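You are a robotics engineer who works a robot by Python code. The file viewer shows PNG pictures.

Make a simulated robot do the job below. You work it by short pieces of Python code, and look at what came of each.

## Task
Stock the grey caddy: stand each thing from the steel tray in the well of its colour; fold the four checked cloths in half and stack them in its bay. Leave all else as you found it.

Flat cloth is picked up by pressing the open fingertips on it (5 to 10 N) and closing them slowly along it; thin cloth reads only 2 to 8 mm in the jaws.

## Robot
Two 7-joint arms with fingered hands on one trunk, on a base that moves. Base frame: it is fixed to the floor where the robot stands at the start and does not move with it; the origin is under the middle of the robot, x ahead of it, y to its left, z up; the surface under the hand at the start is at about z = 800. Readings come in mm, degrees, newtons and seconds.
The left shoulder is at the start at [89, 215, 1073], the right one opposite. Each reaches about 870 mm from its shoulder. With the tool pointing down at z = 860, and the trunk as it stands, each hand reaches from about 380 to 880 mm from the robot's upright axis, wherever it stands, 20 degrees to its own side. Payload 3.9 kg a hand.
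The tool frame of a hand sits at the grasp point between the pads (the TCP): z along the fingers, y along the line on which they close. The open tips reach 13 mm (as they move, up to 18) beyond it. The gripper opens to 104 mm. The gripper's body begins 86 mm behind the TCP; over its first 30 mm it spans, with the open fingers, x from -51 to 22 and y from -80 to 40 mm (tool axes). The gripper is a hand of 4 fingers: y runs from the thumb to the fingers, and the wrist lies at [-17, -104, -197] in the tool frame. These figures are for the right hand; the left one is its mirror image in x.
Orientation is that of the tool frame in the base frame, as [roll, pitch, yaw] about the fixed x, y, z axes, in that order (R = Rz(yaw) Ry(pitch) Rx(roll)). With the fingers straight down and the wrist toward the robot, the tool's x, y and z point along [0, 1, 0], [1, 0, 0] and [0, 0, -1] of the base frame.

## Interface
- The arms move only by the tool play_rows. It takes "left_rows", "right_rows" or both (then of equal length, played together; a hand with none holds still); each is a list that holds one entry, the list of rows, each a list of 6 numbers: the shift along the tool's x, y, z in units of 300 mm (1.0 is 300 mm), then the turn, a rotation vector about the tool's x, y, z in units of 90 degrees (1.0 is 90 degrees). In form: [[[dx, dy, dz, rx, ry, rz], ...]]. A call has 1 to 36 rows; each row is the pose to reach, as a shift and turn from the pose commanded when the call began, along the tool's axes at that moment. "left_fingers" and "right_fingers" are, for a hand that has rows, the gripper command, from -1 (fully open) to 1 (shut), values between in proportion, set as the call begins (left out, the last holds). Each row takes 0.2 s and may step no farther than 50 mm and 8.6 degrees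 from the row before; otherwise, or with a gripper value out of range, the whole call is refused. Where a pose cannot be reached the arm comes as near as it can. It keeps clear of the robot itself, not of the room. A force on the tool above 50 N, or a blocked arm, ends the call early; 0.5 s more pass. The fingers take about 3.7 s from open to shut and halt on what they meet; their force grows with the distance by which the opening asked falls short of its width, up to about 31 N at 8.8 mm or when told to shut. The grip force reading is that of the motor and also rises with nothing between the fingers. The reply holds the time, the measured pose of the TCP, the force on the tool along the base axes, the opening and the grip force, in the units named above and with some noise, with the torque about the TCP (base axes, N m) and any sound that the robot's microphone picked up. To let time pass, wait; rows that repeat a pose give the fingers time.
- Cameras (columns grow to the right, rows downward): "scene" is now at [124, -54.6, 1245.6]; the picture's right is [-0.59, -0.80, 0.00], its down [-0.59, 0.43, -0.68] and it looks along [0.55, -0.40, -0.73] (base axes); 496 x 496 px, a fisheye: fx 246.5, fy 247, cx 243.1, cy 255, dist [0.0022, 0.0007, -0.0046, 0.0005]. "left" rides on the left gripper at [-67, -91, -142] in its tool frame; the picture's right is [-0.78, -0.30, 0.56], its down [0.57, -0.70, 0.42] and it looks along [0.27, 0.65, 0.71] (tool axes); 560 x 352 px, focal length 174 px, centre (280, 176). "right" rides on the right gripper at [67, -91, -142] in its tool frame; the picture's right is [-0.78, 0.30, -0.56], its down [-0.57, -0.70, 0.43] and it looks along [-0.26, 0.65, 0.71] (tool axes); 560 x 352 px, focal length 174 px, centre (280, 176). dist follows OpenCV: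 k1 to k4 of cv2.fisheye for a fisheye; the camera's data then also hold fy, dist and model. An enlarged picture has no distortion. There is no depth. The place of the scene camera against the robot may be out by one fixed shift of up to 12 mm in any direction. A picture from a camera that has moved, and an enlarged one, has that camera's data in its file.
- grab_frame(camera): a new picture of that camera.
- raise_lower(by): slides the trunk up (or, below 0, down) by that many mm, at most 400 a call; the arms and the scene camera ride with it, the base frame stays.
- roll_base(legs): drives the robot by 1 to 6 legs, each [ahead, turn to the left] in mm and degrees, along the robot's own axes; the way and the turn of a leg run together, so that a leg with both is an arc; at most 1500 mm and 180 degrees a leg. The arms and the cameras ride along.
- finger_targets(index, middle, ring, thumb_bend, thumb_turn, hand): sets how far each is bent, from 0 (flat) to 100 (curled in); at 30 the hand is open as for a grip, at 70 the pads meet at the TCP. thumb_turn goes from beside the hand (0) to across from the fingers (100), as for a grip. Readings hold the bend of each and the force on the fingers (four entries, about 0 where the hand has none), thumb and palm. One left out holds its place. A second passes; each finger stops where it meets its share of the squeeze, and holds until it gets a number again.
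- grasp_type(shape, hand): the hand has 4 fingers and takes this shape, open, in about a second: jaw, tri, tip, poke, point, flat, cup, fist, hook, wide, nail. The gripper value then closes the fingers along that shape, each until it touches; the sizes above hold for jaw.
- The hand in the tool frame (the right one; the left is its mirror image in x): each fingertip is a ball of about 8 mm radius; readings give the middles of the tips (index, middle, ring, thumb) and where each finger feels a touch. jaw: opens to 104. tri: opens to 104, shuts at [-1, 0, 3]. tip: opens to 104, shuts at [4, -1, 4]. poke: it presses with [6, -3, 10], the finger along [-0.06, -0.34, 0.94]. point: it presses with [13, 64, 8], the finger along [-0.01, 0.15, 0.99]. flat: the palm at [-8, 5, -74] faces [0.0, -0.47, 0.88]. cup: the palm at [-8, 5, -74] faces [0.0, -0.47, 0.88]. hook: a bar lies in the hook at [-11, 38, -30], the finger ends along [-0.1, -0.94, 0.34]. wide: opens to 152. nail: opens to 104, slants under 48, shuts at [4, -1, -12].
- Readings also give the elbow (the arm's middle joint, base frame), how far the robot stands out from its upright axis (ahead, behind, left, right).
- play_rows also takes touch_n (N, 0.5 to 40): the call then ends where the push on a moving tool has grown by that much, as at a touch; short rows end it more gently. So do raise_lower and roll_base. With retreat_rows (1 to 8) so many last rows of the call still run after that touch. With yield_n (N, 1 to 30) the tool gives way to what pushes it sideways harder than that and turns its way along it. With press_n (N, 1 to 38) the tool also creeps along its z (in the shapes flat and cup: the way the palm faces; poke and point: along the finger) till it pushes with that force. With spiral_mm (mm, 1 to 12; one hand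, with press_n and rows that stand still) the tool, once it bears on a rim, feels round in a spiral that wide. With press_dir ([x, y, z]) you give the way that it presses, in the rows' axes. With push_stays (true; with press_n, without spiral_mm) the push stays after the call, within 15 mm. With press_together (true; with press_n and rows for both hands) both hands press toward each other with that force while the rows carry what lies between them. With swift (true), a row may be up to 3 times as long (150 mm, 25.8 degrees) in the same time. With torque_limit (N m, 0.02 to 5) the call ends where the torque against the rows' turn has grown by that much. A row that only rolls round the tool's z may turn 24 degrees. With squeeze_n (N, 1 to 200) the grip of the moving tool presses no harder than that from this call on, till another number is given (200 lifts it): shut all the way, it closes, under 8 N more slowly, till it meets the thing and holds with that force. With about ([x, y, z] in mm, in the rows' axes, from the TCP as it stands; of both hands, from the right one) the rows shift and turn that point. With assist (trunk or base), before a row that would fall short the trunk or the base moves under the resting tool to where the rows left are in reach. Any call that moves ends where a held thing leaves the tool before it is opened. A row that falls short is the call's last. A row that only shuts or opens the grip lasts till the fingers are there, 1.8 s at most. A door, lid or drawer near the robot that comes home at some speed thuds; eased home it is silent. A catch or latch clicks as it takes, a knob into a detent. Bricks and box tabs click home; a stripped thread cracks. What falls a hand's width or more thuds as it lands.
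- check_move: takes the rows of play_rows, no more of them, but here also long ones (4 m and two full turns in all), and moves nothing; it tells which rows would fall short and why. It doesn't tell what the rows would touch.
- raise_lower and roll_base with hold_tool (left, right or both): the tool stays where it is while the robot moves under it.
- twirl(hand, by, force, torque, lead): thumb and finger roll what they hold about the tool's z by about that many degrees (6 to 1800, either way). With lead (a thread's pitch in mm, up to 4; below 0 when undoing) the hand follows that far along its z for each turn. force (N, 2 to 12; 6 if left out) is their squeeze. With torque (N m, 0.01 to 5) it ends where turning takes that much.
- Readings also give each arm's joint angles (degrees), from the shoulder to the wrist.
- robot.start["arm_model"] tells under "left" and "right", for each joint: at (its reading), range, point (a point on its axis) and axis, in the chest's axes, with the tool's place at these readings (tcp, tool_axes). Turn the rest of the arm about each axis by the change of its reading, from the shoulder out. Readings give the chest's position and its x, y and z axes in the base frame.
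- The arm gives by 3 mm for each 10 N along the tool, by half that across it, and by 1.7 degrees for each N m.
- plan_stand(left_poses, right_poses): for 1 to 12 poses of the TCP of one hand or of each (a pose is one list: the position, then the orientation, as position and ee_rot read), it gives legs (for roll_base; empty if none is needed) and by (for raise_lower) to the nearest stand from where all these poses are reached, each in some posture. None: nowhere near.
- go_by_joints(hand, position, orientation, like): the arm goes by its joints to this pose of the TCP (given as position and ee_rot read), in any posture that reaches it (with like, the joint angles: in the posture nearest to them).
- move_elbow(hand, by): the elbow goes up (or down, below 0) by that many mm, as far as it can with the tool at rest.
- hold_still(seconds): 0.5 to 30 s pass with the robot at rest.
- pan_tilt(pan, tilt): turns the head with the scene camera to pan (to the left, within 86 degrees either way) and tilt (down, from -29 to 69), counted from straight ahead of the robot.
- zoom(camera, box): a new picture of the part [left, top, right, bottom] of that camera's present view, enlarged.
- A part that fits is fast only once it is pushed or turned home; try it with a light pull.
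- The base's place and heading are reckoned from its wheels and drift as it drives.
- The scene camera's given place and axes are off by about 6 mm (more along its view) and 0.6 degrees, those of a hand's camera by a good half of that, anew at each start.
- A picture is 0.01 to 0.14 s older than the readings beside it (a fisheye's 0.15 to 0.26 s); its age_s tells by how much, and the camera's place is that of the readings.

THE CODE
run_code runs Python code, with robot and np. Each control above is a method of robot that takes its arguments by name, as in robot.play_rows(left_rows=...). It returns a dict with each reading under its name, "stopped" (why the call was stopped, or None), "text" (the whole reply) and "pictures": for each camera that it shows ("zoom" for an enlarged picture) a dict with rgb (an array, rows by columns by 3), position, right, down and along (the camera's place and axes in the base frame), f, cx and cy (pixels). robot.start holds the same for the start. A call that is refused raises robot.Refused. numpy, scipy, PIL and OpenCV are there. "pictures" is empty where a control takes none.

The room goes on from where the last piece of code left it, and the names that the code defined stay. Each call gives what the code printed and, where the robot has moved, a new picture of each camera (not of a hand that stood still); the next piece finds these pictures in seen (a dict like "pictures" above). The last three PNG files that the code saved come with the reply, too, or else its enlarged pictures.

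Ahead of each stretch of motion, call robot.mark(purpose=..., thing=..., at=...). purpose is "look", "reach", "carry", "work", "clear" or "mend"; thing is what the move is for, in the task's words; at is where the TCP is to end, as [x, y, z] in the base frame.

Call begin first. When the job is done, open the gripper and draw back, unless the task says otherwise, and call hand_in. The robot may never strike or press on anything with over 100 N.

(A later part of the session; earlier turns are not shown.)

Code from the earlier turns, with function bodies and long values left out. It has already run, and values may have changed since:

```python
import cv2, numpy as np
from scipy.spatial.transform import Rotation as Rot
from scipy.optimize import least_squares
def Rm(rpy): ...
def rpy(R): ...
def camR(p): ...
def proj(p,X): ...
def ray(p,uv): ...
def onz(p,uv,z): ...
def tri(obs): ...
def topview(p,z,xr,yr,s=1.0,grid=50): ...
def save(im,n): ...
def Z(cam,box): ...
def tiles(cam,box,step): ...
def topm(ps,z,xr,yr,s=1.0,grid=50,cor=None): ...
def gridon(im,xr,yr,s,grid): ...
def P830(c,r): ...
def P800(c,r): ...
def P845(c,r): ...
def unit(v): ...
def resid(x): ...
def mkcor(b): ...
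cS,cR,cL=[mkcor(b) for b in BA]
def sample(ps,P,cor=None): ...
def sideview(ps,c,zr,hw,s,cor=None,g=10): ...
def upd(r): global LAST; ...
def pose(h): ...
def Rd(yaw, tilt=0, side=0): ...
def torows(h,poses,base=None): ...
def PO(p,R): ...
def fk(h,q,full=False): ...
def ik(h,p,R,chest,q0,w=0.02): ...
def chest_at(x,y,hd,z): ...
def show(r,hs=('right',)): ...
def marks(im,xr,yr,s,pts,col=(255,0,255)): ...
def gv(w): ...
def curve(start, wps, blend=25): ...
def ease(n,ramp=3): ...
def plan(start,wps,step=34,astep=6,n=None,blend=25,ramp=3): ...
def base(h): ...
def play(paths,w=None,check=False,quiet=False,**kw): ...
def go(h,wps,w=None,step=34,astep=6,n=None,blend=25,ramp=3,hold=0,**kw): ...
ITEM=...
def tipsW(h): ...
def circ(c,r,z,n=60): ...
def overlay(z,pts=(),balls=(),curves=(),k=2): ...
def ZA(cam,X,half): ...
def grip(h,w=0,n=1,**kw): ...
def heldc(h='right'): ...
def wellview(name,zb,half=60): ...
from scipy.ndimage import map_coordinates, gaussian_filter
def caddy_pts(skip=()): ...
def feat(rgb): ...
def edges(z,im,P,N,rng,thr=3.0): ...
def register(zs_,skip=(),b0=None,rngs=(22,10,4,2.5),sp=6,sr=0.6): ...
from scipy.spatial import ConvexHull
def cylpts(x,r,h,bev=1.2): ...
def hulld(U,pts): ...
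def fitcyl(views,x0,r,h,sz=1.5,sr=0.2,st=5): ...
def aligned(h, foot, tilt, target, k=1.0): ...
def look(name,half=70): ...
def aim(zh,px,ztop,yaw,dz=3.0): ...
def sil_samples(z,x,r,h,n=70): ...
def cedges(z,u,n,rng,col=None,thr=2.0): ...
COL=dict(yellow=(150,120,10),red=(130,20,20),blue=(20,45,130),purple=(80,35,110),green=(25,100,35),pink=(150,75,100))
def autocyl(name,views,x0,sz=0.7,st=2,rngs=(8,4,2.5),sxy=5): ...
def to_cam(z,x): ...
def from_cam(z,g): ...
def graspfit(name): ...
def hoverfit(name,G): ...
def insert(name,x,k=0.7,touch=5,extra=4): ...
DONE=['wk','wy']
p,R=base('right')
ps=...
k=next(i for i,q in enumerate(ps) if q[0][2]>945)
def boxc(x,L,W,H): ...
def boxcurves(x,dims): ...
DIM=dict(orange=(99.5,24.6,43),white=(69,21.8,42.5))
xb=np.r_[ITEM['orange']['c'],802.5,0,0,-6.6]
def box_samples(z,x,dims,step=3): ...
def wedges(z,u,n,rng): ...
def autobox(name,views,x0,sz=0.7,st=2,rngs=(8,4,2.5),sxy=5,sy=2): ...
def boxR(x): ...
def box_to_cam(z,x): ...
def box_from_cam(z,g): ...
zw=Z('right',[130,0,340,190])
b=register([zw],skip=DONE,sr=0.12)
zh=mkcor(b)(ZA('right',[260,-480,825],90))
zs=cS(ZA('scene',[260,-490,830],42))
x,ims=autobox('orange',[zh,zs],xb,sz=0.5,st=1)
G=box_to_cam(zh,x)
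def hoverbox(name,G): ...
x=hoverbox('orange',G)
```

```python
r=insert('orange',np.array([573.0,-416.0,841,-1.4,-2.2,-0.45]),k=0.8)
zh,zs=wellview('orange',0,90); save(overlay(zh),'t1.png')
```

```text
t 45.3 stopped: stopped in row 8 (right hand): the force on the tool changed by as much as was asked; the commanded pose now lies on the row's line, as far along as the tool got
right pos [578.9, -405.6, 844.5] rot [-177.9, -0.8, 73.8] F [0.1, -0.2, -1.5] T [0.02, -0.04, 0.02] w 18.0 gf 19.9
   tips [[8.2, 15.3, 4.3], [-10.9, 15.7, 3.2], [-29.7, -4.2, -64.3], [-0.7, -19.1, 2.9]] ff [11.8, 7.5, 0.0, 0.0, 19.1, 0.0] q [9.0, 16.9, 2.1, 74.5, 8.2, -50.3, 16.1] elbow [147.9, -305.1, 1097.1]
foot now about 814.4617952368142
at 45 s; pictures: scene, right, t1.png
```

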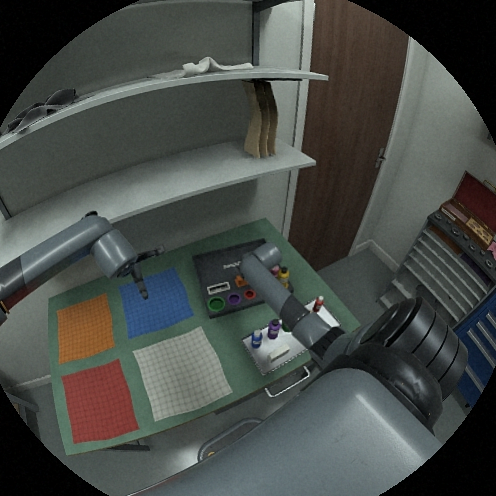

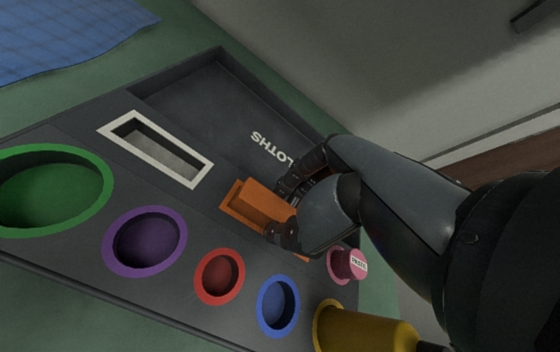

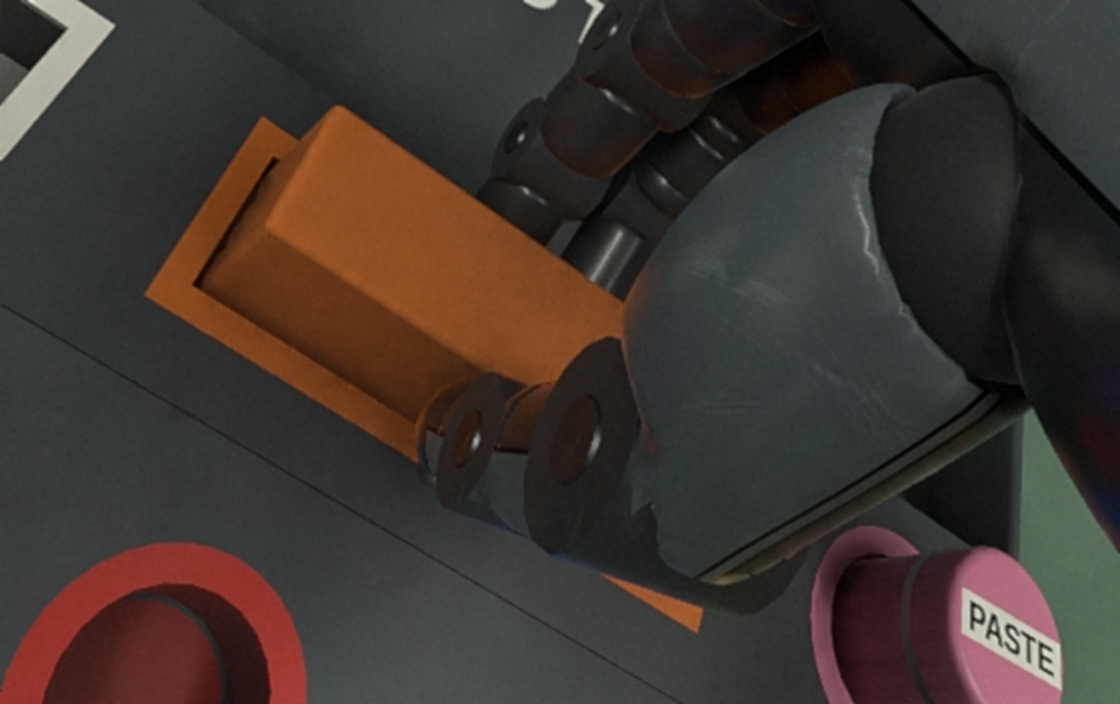

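```python
DONE=['wk','wy','wo']
robot.mark(purpose='clear',thing='orange block',at=[577,-405,900])
r=grip('right',48,quiet=True)
p,R=base('right')
robot.mark(purpose='reach',thing='red bottle',at=[330.5,-532,852])
r=go('right',[(p+[0,0,58],Rd(-15),30),([450,-395,915],Rd(-11),45),([330.5,-532,925],Rd(-7),18),([330.5,-532,900],Rd(-7))])
def precheck(name,capr):
    it=ITEM[name]; zh,zs=look(name,75); zw=Z('right',[130,0,340,190]); b=register([zw],skip=DONE,sr=0.12)
    cv=[circ(it['c'],capr,it['top']),circ(it['c'],it['d']/2,803)]
    save(overlay(mkcor(b)(zh),[],[],cv),'t1.png'); save(overlay(zs,[],tipsW('right'),cv),'t2.png'); return b
b=precheck('red',8.2)
```

```text
t 49.8 stopped: None
right pos [329.7, -532.3, 900.9] rot [180.0, 0.3, 83.0] F [-0.4, -0.3, 0.1] T [0.03, -0.05, 0.01] w 48.0 gf 0.2
   tips [[10.0, 32.0, 4.1], [-10.6, 32.3, 4.0], [-29.6, -6.6, -54.2], [-0.5, -33.9, 3.3]] ff [0.0, 0.0, 0.0, 0.1, 0.1, 0.0] q [-34.0, 28.5, 21.2, 110.6, 45.1, -50.0, -13.2] elbow [-75.9, -359.9, 1151.0]
reg [ 1.62 -3.96  2.45 -0.03  0.12  0.28] n 205 med 0.23
at 50 s; pictures: scene, right, t1.png, t2.png
```

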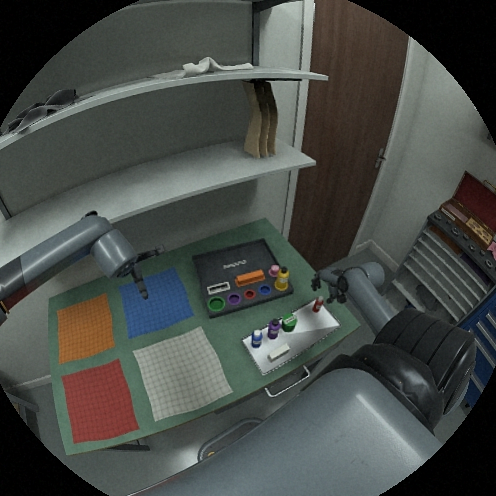

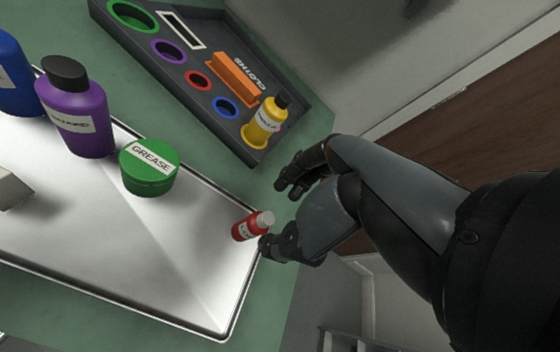

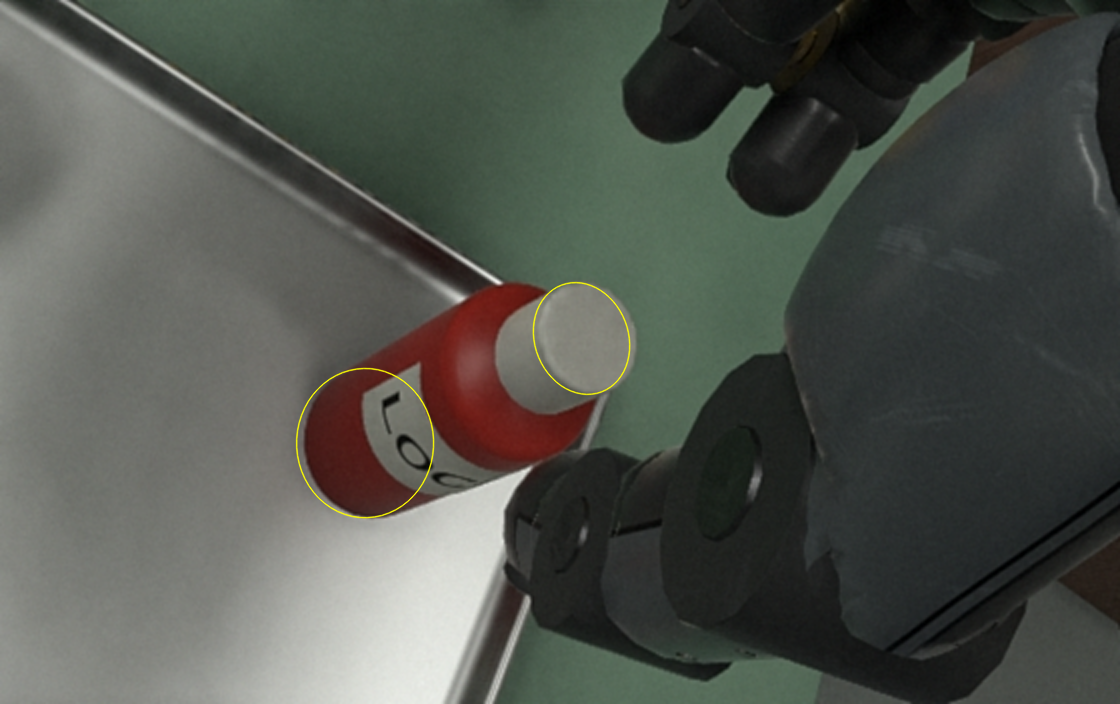

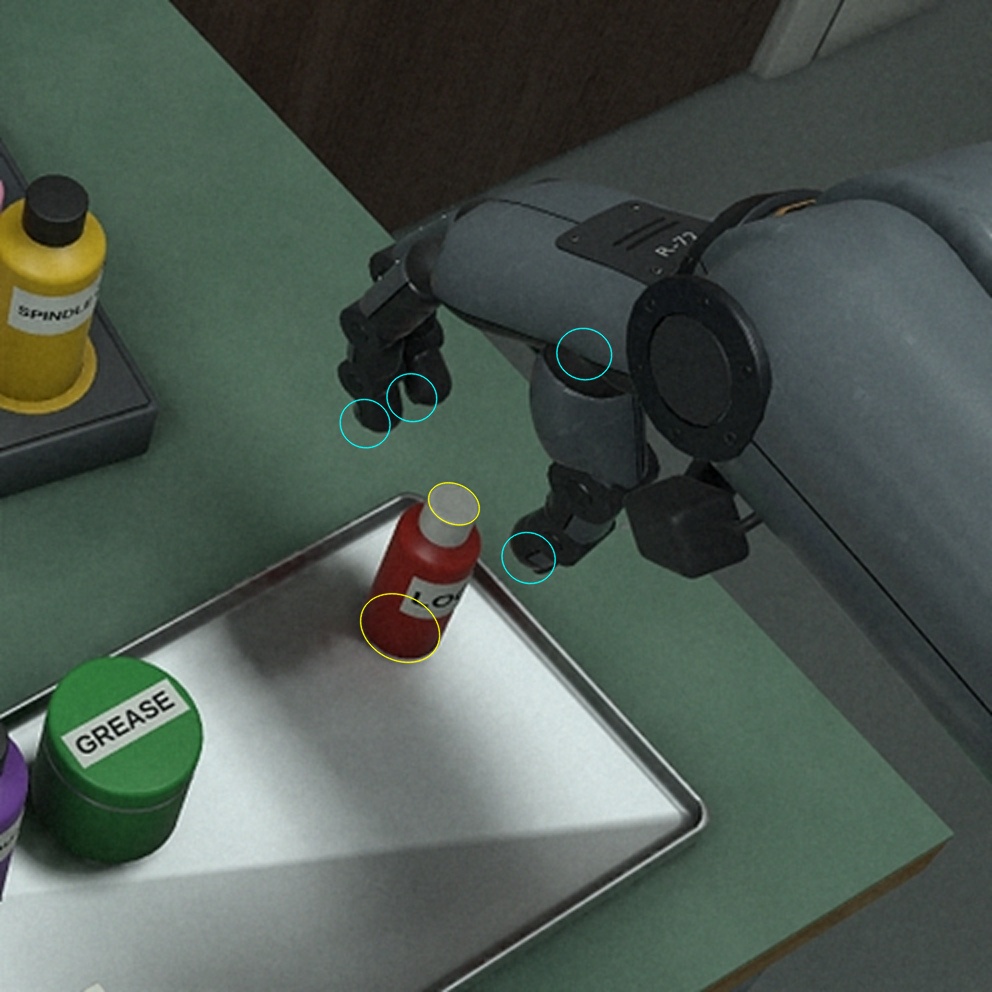

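```python
def graspfit(name):
    it=ITEM[name]; zw=Z('right',[110,0,340,190]); b=register([zw],skip=DONE,sr=0.12)
    zh=mkcor(b)(ZA('right',np.r_[it['c'],it['top']*.4+802*.6],75))
    x,ims=autocyl(name,[zh],np.r_[it['c'],804,0,0],sz=0.4,st=1.5); save(ims[0],'t1.png')
    return to_cam(zh,x),x
r=go('right',[([330.2,-531,850],Rd(-7))],step=20,ramp=2,quiet=True)
r=grip('right',0,squeeze_n=15); print(heldc())
G,xg=graspfit('red')
assert r['right_finger_force']>6 and r['right_grip_width']>12
off=pose('right')[0]-xg[:3]; w=ITEM['red']['well']; tgt=np.array([w[0],w[1],838])+off+[0,0.8,0]; print(off,tgt)
robot.mark(purpose='carry',thing='red bottle',at=[float(v) for v in tgt-[0,0,25]])
r=go('right',[([330.2,-531,915],Rd(-7),30),([400,-440,915],Rd(-7),40),([tgt[0],tgt[1],908],Rd(-7),16),(tgt,Rd(-7))])
x=hoverfit('red',G)
```

```text
t 53.2 stopped: None
right pos [329.5, -530.5, 850.5] rot [180.0, 0.3, 82.9] F [0.0, -0.2, 0.0] T [0.0, 0.0, 0.01] w 22.4 gf 10.6
   tips [[7.6, 18.5, 4.4], [-11.0, 16.9, 3.3], [-30.3, -6.9, -59.7], [-0.9, -20.1, 1.4]] ff [5.1, 4.2, 0.1, 0.0, 9.1, 0.0] q [-31.2, 26.9, 17.6, 102.5, 44.4, -44.2, -16.8] elbow [-62.9, -353.2, 1139.9]
(array([-0.18, -0.02]), np.float64(20.089387299138718))
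reg [ 1.48 -4.59  1.93 -0.03  0.02  0.3 ] n 146 med 0.24
cyl [ 328.3  -537.32  804.07   -1.48    1.71   13.93] [59] med 0.25
[ 1.2   6.82 46.43] [ 520.66 -364.02  884.43]
t 56.1 stopped: None
right pos [520.6, -364.5, 884.4] rot [-180.0, -0.1, 82.7] F [-0.3, -0.3, -0.6] T [0.03, -0.06, 0.01] w 21.2 gf 13.4
   tips [[7.6, 18.5, 4.4], [-10.7, 16.6, 4.0], [-30.2, -4.1, -65.3], [-0.2, -19.2, 2.2]] ff [5.4, 5.9, 0.0, 0.0, 11.2, 0.1] q [-5.1, 16.8, -0.6, 98.1, 10.6, -56.2, 10.5] elbow [72.0, -307.0, 1086.8]
reg [ 2.08 -4.    0.65 -0.31  0.07 -0.06] n 376 med 0.24
reg [-0.11  0.32  0.3   0.   -0.01  0.01] n 153 med 0.23
carried [ 519.6  -371.49  837.36   -1.31    1.75]
cyl [ 518.38 -369.44  840.3     1.87    4.12   13.84] [56, 24] med 0.43
well [ 519.47 -371.64] shift [ 1.09 -2.2 ]
at 56 s; pictures: scene, right, t1.png, t2.png, t3.png
```

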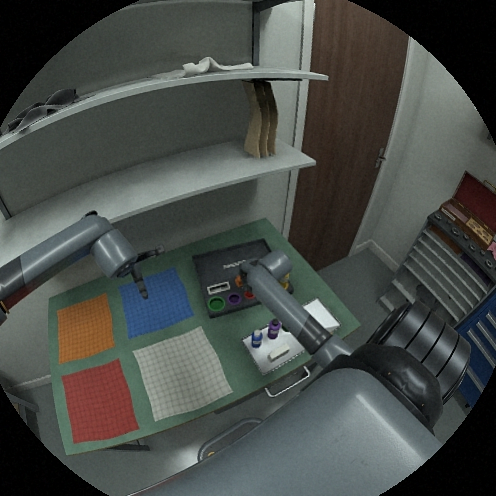

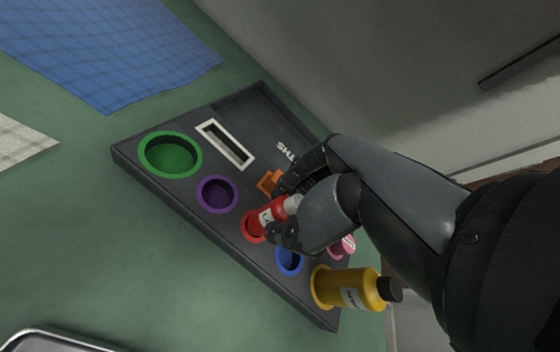

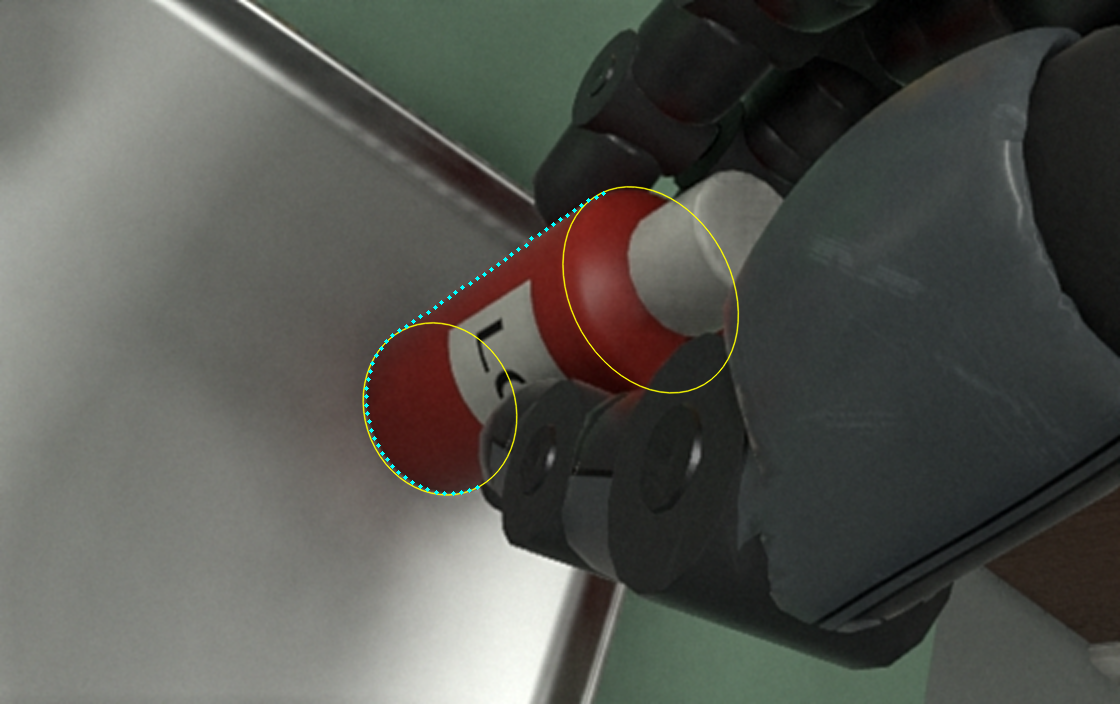

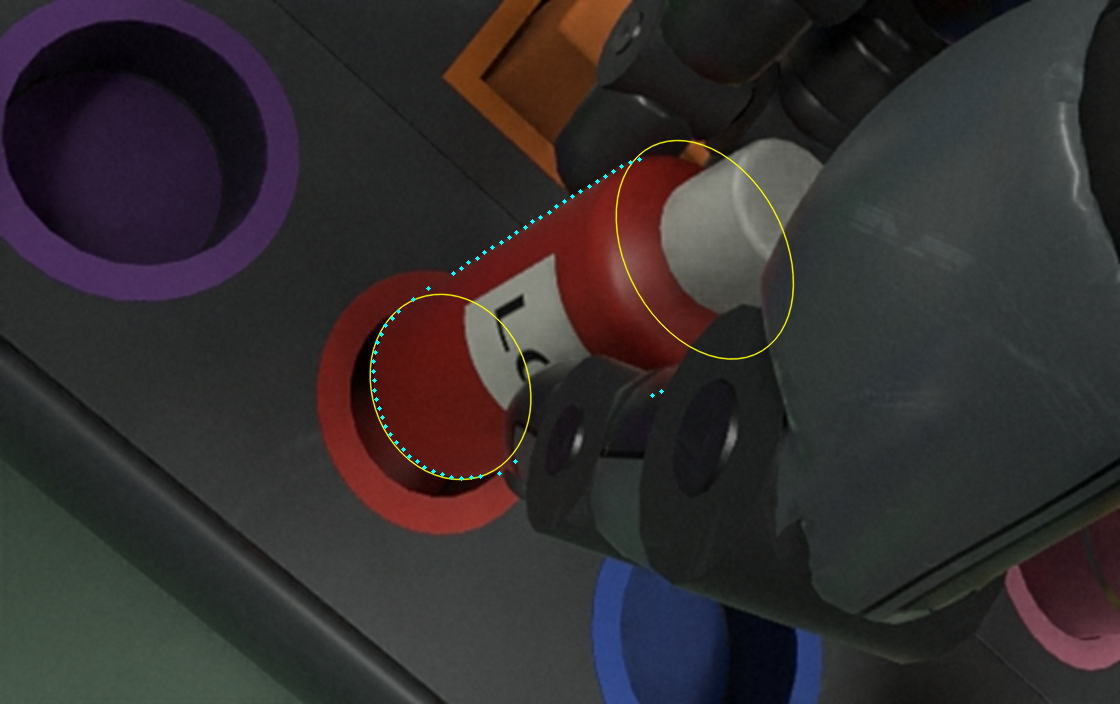

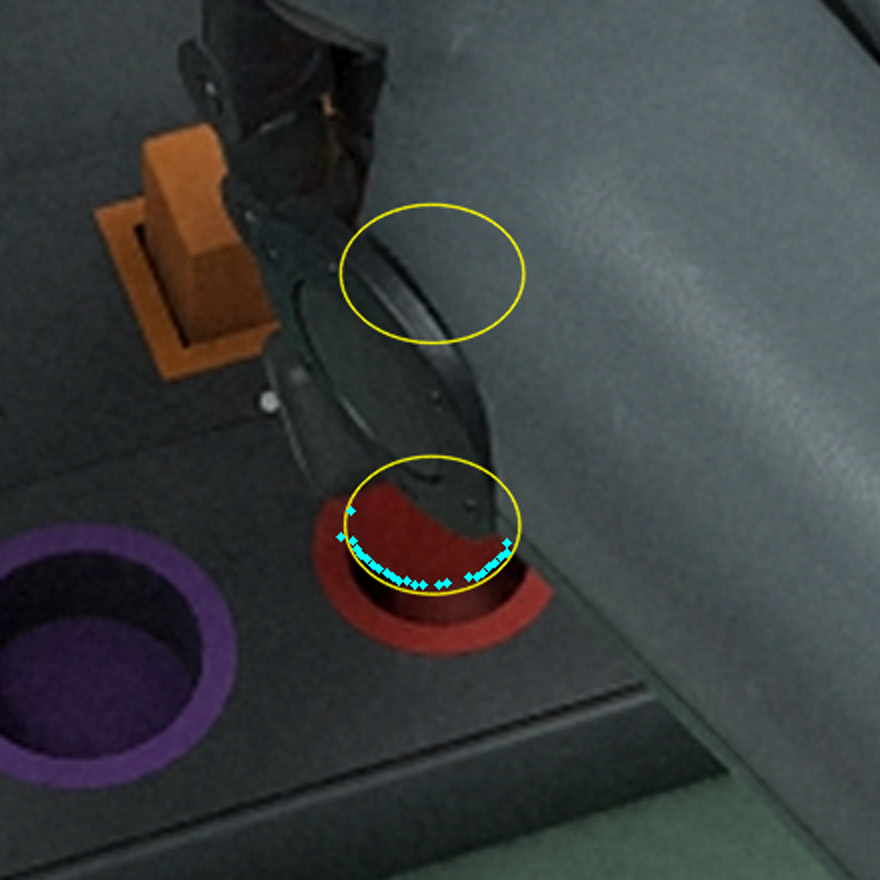

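```python
r=insert('red',np.array([518.8,-370.6,839.4,-0.8,1.8]),k=0.6)
zh,zs=wellview('red',0,70); save(overlay(zh),'t1.png')
```

```text
t 58.4 stopped: stopped in row 8 (right hand): the force on the tool changed by as much as was asked; the commanded pose now lies on the row's line, as far along as the tool got
right pos [520.7, -365.7, 858.5] rot [179.3, -0.3, 82.7] F [0.0, -0.5, 0.7] T [0.06, -0.03, 0.03] w 22.0 gf 15.0
   tips [[7.2, 17.3, 2.5], [-10.1, 16.0, 3.3], [-30.2, -4.1, -65.3], [-0.2, -19.2, 2.2]] ff [6.6, 7.2, 0.0, 0.0, 13.2, 0.0] q [-5.2, 16.0, -1.0, 93.7, 10.2, -51.0, 9.9] elbow [72.0, -303.0, 1086.0]
foot now about 813.3941593909004
at 58 s; pictures: scene, right, t1.png
```

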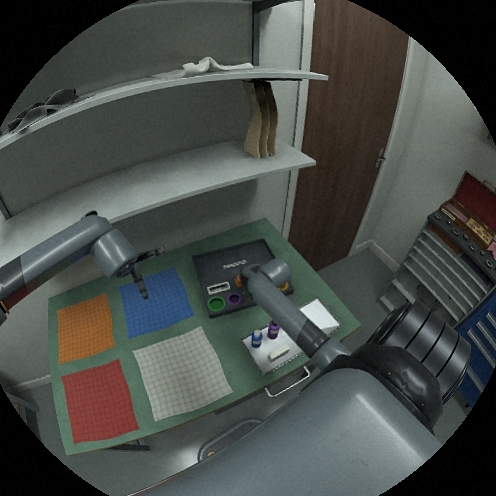

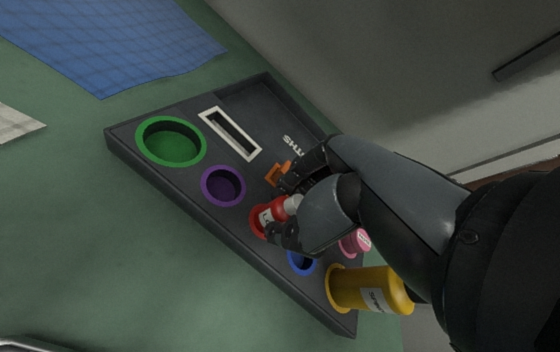

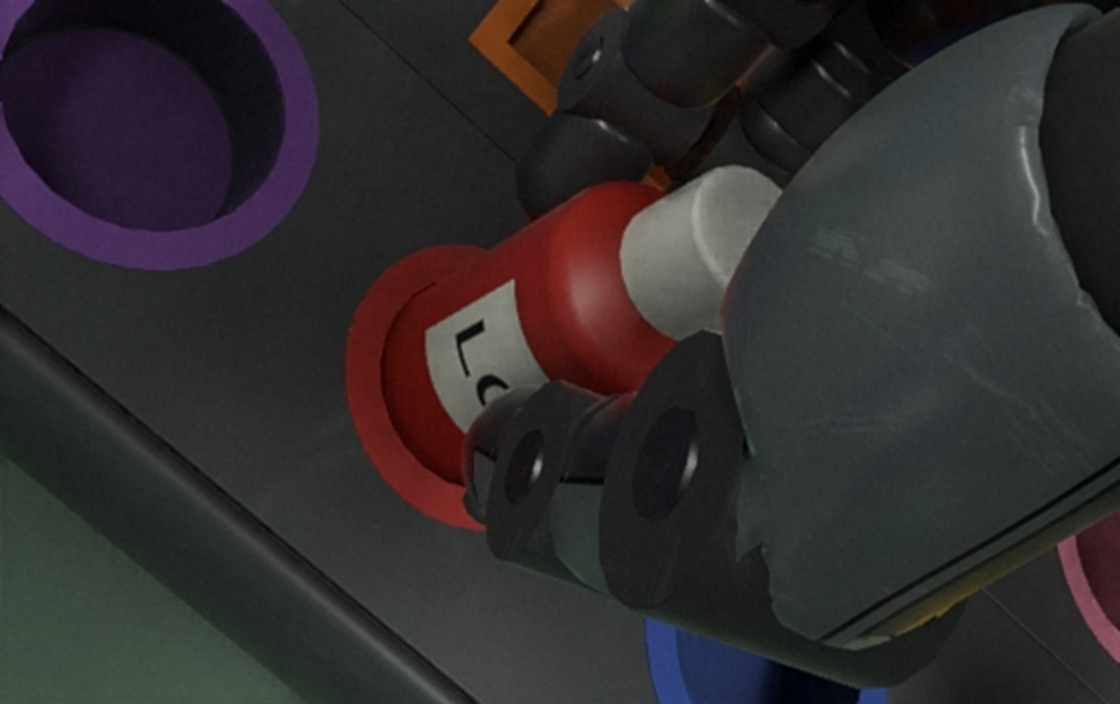

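```python
DONE=['wk','wy','wo','wr']
robot.mark(purpose='clear',thing='red bottle',at=[521,-365,915])
r=grip('right',54,quiet=True)
p,R=base('right')
robot.mark(purpose='reach',thing='blue bottle',at=[361,-272,858])
wp=[(p+[0,0,66],Rd(-7),16),([440,-300,932],Rd(-5),40),([361,-272.5,930],Rd(-4),12),([361,-272.5,912],Rd(-4))]
go('right',wp,check=True)
r=go('right',wp)
b=precheck('blue',9.7)
```

```text
every row is in reach
right fingertips at the last pose, as now bent (base frame): [[395.0, -265.0, 908.0], [393.0, -286.0, 907.0], [351.0, -302.0, 965.0], [324.0, -270.0, 908.0]]
t 62.6 stopped: None
right pos [359.7, -273.3, 910.6] rot [179.9, -0.2, 86.0] F [-0.3, -0.5, -0.1] T [0.07, -0.05, 0.02] w 52.8 gf 0.0
   tips [[10.8, 33.8, 4.3], [-11.0, 34.3, 3.2], [-30.7, -7.4, -54.3], [0.0, -35.6, 3.6]] ff [0.1, 0.0, 0.1, 0.1, 0.1, 0.1] q [-37.0, 13.7, -13.5, 128.5, -3.1, -54.1, 15.8] elbow [-92.9, -272.0, 1126.0]
reg [ 1.87 -3.   -1.23 -0.02  0.03  0.02] n 117 med 0.25
at 63 s; pictures: scene, right, t1.png, t2.png
```

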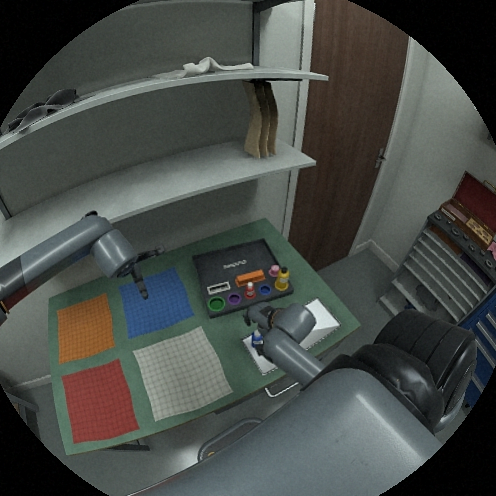

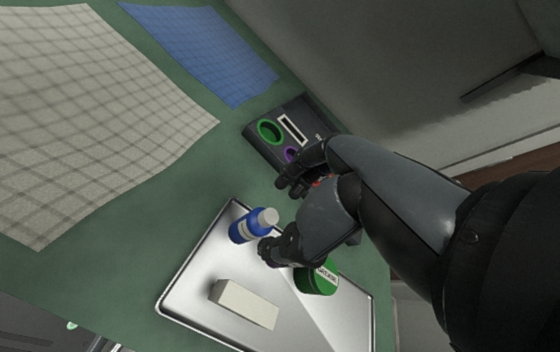

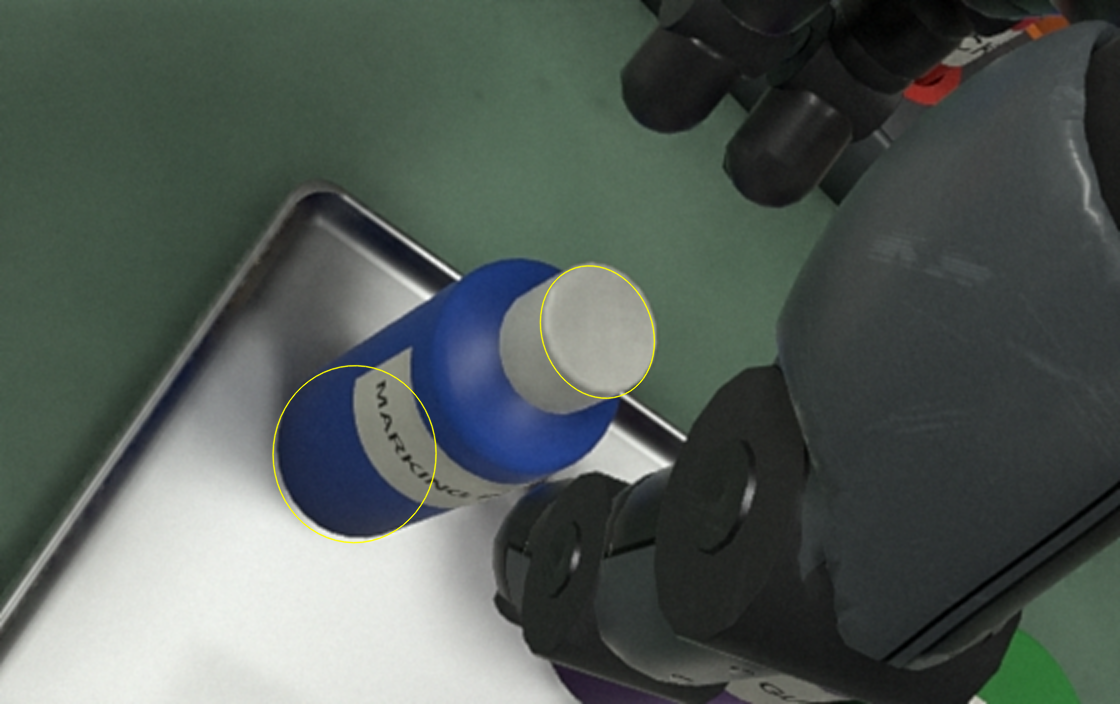

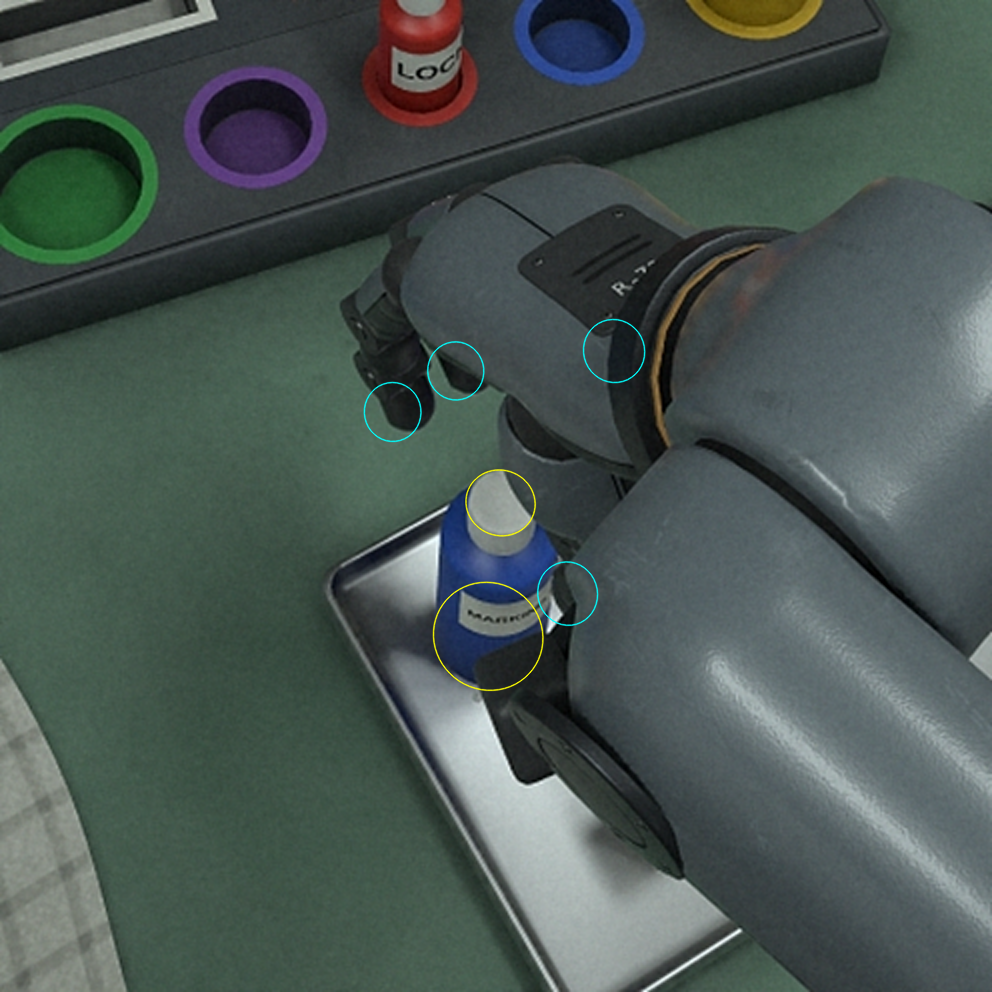

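```python
r=go('right',[([361.3,-272.3,861],Rd(-4))],step=20,ramp=2,quiet=True)
r=grip('right',0,squeeze_n=16); print(heldc())
G,xg=graspfit('blue')
assert r['right_finger_force']>6 and r['right_grip_width']>15
off=pose('right')[0]-xg[:3]; w=ITEM['blue']['well']; tgt=np.array([w[0],w[1],836])+off+[0,1.5,0]; print(off,tgt)
robot.mark(purpose='carry',thing='blue bottle',at=[float(v) for v in tgt-[0,0,25]])
r=go('right',[([362,-272,928],Rd(-4),28),([428,-290,928],Rd(-5),40),([442,-415,925],Rd(-7),40),([tgt[0],tgt[1],918],Rd(-7),16),(tgt,Rd(-7))])
x=hoverfit('blue',G)
```

```text
t 65.8 stopped: None
right pos [361.6, -271.8, 861.3] rot [179.9, -0.2, 86.0] F [-0.5, -0.5, 0.2] T [0.07, -0.04, 0.03] w 26.4 gf 15.9
   tips [[9.1, 21.3, 4.1], [-10.6, 19.3, 4.2], [-30.2, -6.7, -60.3], [-1.6, -22.6, 2.6]] ff [7.9, 7.5, 0.0, 0.0, 15.2, 0.0] q [-35.6, 12.0, -13.9, 119.3, -4.6, -46.6, 16.0] elbow [-85.1, -264.0, 1120.1]
(array([ 1.32, -0.06]), np.float64(22.730986271502257))
reg [ 2.65 -2.45 -0.56 -0.26  0.23  0.  ] n 116 med 0.2
cyl [ 360.47 -277.04  804.1    -0.12    2.55   16.99] [61] med 0.19
[ 1.13  5.24 57.2 ] [ 502.92 -422.78  893.2 ]
t 68.9 stopped: None
right pos [504.2, -422.3, 893.8] rot [180.0, -0.2, 83.1] F [-0.2, -0.4, -0.7] T [0.04, -0.05, 0.02] w 26.4 gf 15.9
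   tips [[9.1, 21.3, 4.1], [-10.6, 19.3, 4.2], [-29.7, -4.9, -64.2], [-1.5, -21.9, 2.0]] ff [7.9, 7.6, 0.1, 0.0, 15.2, 0.0] q [-7.9, 25.9, 2.1, 98.9, 21.4, -54.5, 8.0] elbow [57.0, -349.9, 1104.9]
reg [ 1.99 -3.83  1.96 -0.33  0.06 -0.03] n 297 med 0.24
reg [-0.26  0.43  2.75  0.01  0.07 -0.  ] n 110 med 0.22
carried [ 502.7  -428.96  839.47   -0.1     2.47]
cyl [ 502.12 -428.65  841.23   -1.41    0.74   16.98] [59, 63] med 0.58
well [ 501.8  -429.53] shift [-0.32 -0.87]
at 69 s; pictures: scene, right, t1.png, t2.png, t3.png
```

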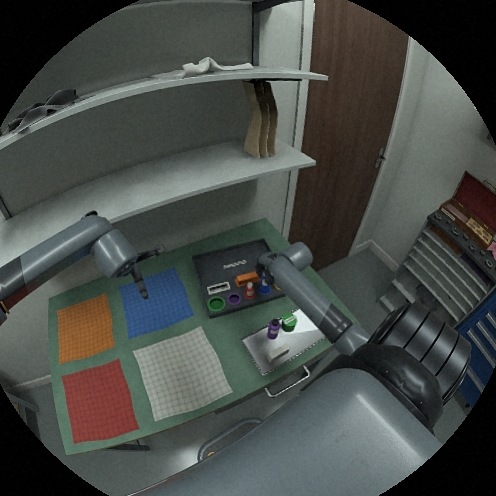

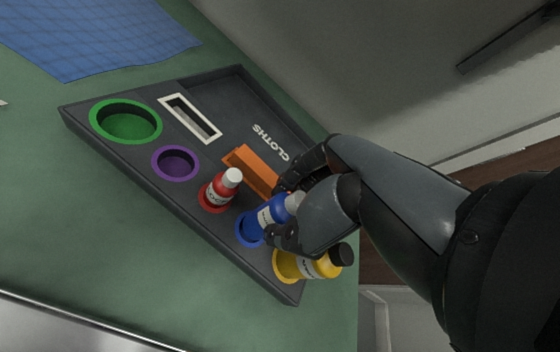

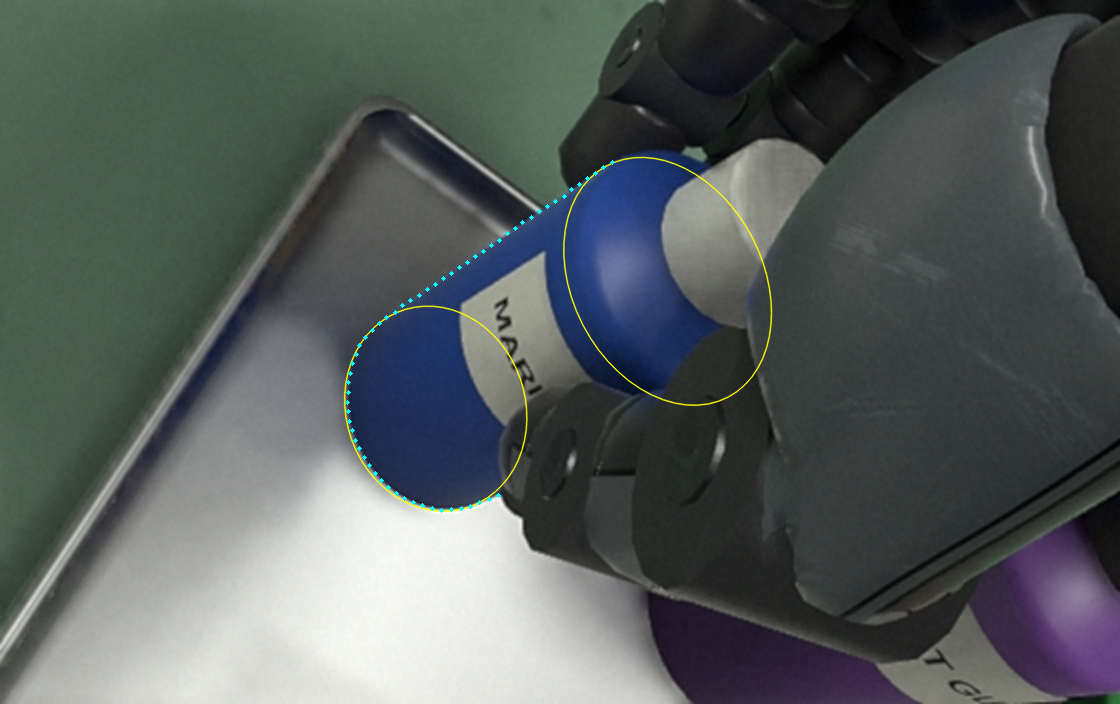

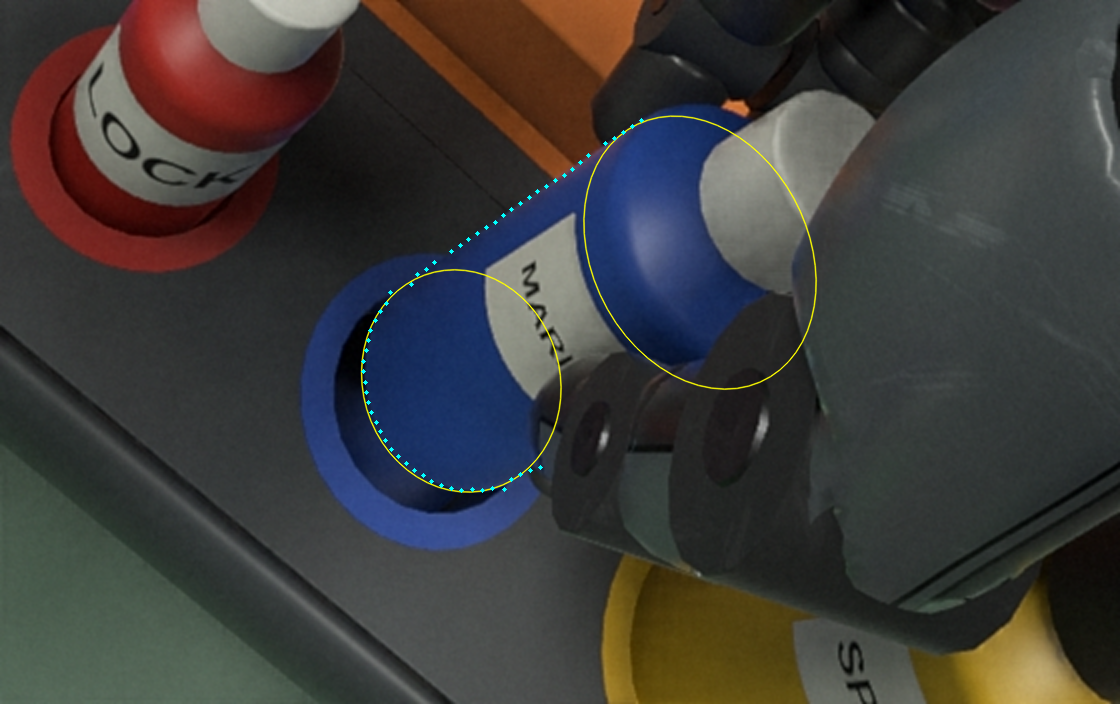

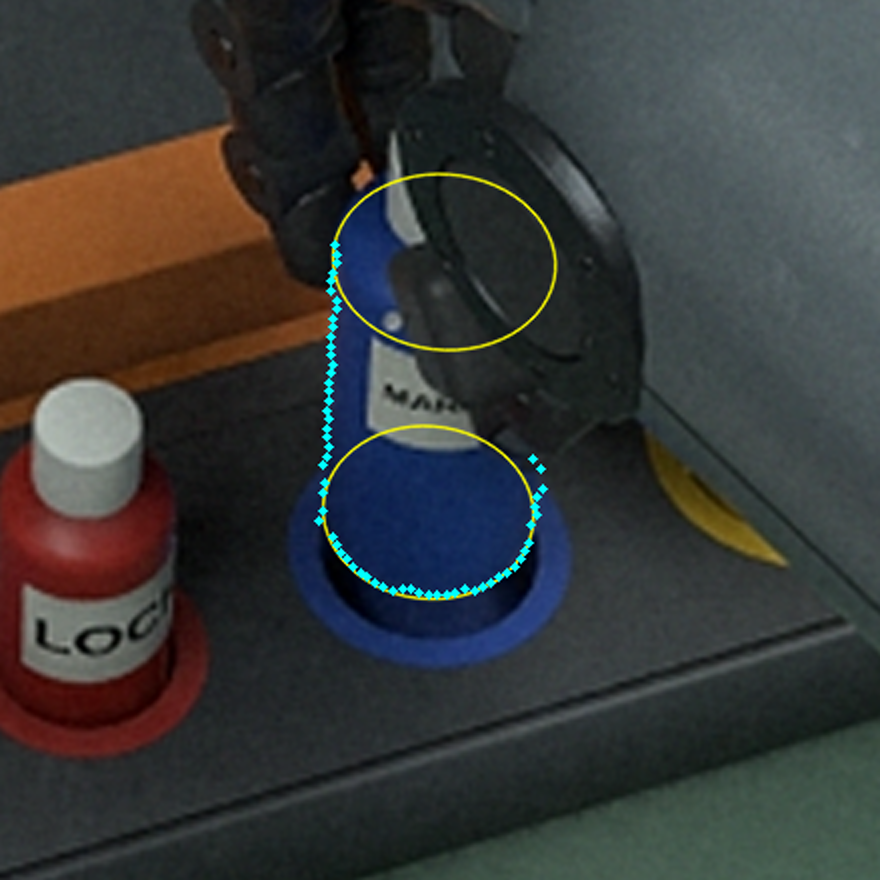

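```python
r=insert('blue',np.array([502.2,-428.7,840.8,-0.7,1.5]),k=0.6)
zh,zs=wellview('blue',0,70); save(overlay(zh),'t1.png')
```

```text
t 71.3 stopped: stopped in row 8 (right hand): the force on the tool changed by as much as was asked; the commanded pose now lies on the row's line, as far along as the tool got
right pos [502.9, -423.6, 866.4] rot [179.0, -0.3, 83.1] F [0.0, -0.5, 0.7] T [0.05, -0.08, 0.02] w 26.0 gf 15.8
   tips [[9.5, 20.5, 4.8], [-10.6, 20.5, 2.4], [-29.1, -3.6, -64.8], [0.0, -22.5, 2.7]] ff [8.1, 7.5, 0.1, 0.0, 15.0, 0.0] q [-8.0, 24.6, 1.3, 94.5, 20.9, -49.1, 6.8] elbow [56.9, -345.0, 1101.9]
foot now about 813.9533930035615
at 71 s; pictures: scene, right, t1.png
```

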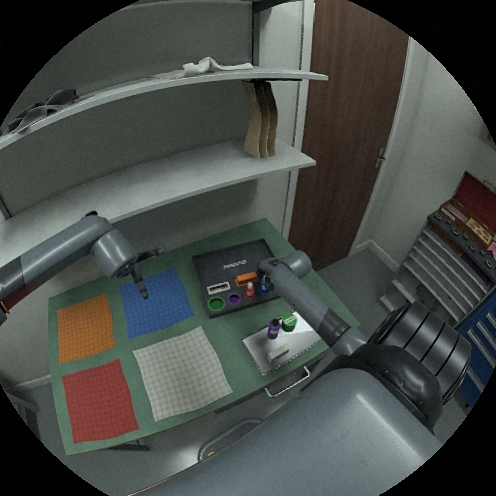

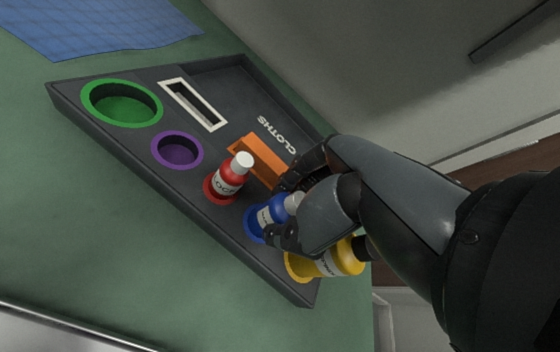

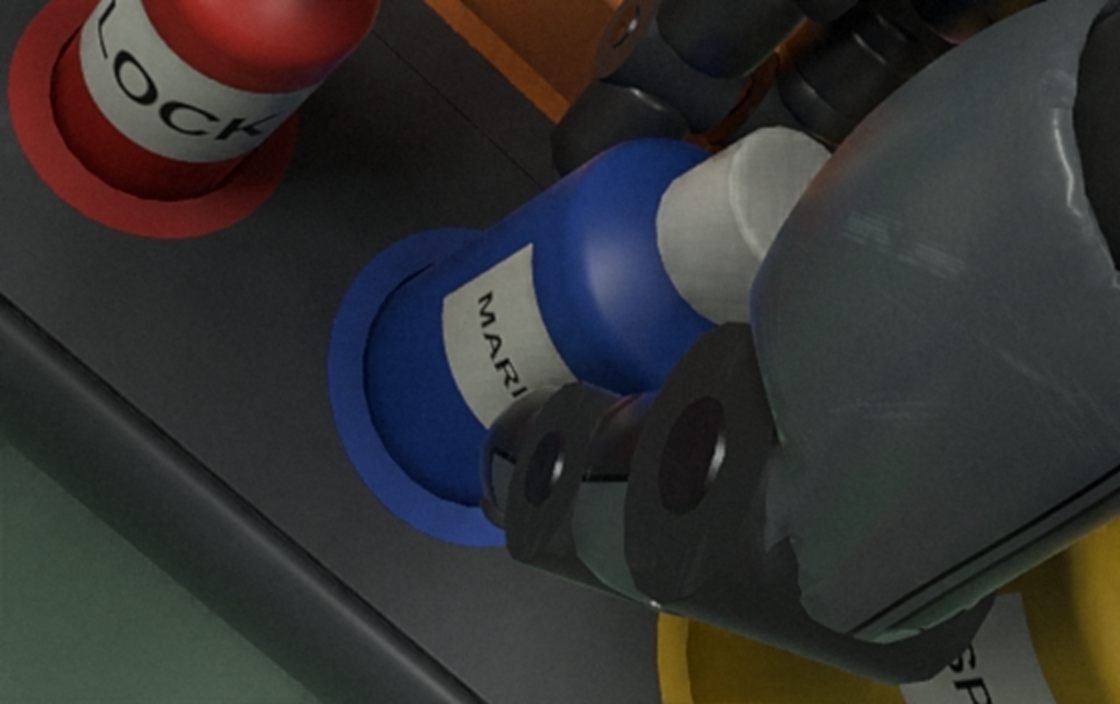

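```python
DONE=['wk','wy','wo','wr','wb']
robot.mark(purpose='clear',thing='blue bottle',at=[503,-423,930])
r=grip('right',57,quiet=True)
p,R=base('right')
robot.mark(purpose='reach',thing='purple bottle',at=[353,-337,871])
r=go('right',[(p+[0,0,72],Rd(-7),16),([353.2,-337,942],Rd(-7),14),([353.2,-337,922],Rd(-7))])
b=precheck('purple',10.2)
```

```text
t 75.4 stopped: None
right pos [353.0, -336.8, 921.4] rot [179.8, -0.3, 82.9] F [-0.2, -0.5, 0.0] T [0.06, -0.03, 0.04] w 56.8 gf 0.2
   tips [[9.2, 36.2, 3.7], [-10.5, 35.9, 2.9], [-29.7, -7.3, -54.3], [-0.3, -38.4, 3.1]] ff [0.0, 0.0, 0.0, 0.0, 0.0, 0.0] q [-38.2, 16.7, -3.7, 129.8, 7.4, -54.2, 12.3] elbow [-97.9, -290.2, 1134.1]
reg [ 2.07 -3.01 -0.93 -0.04  0.03  0.07] n 130 med 0.24
at 75 s; pictures: scene, right, t1.png, t2.png
```

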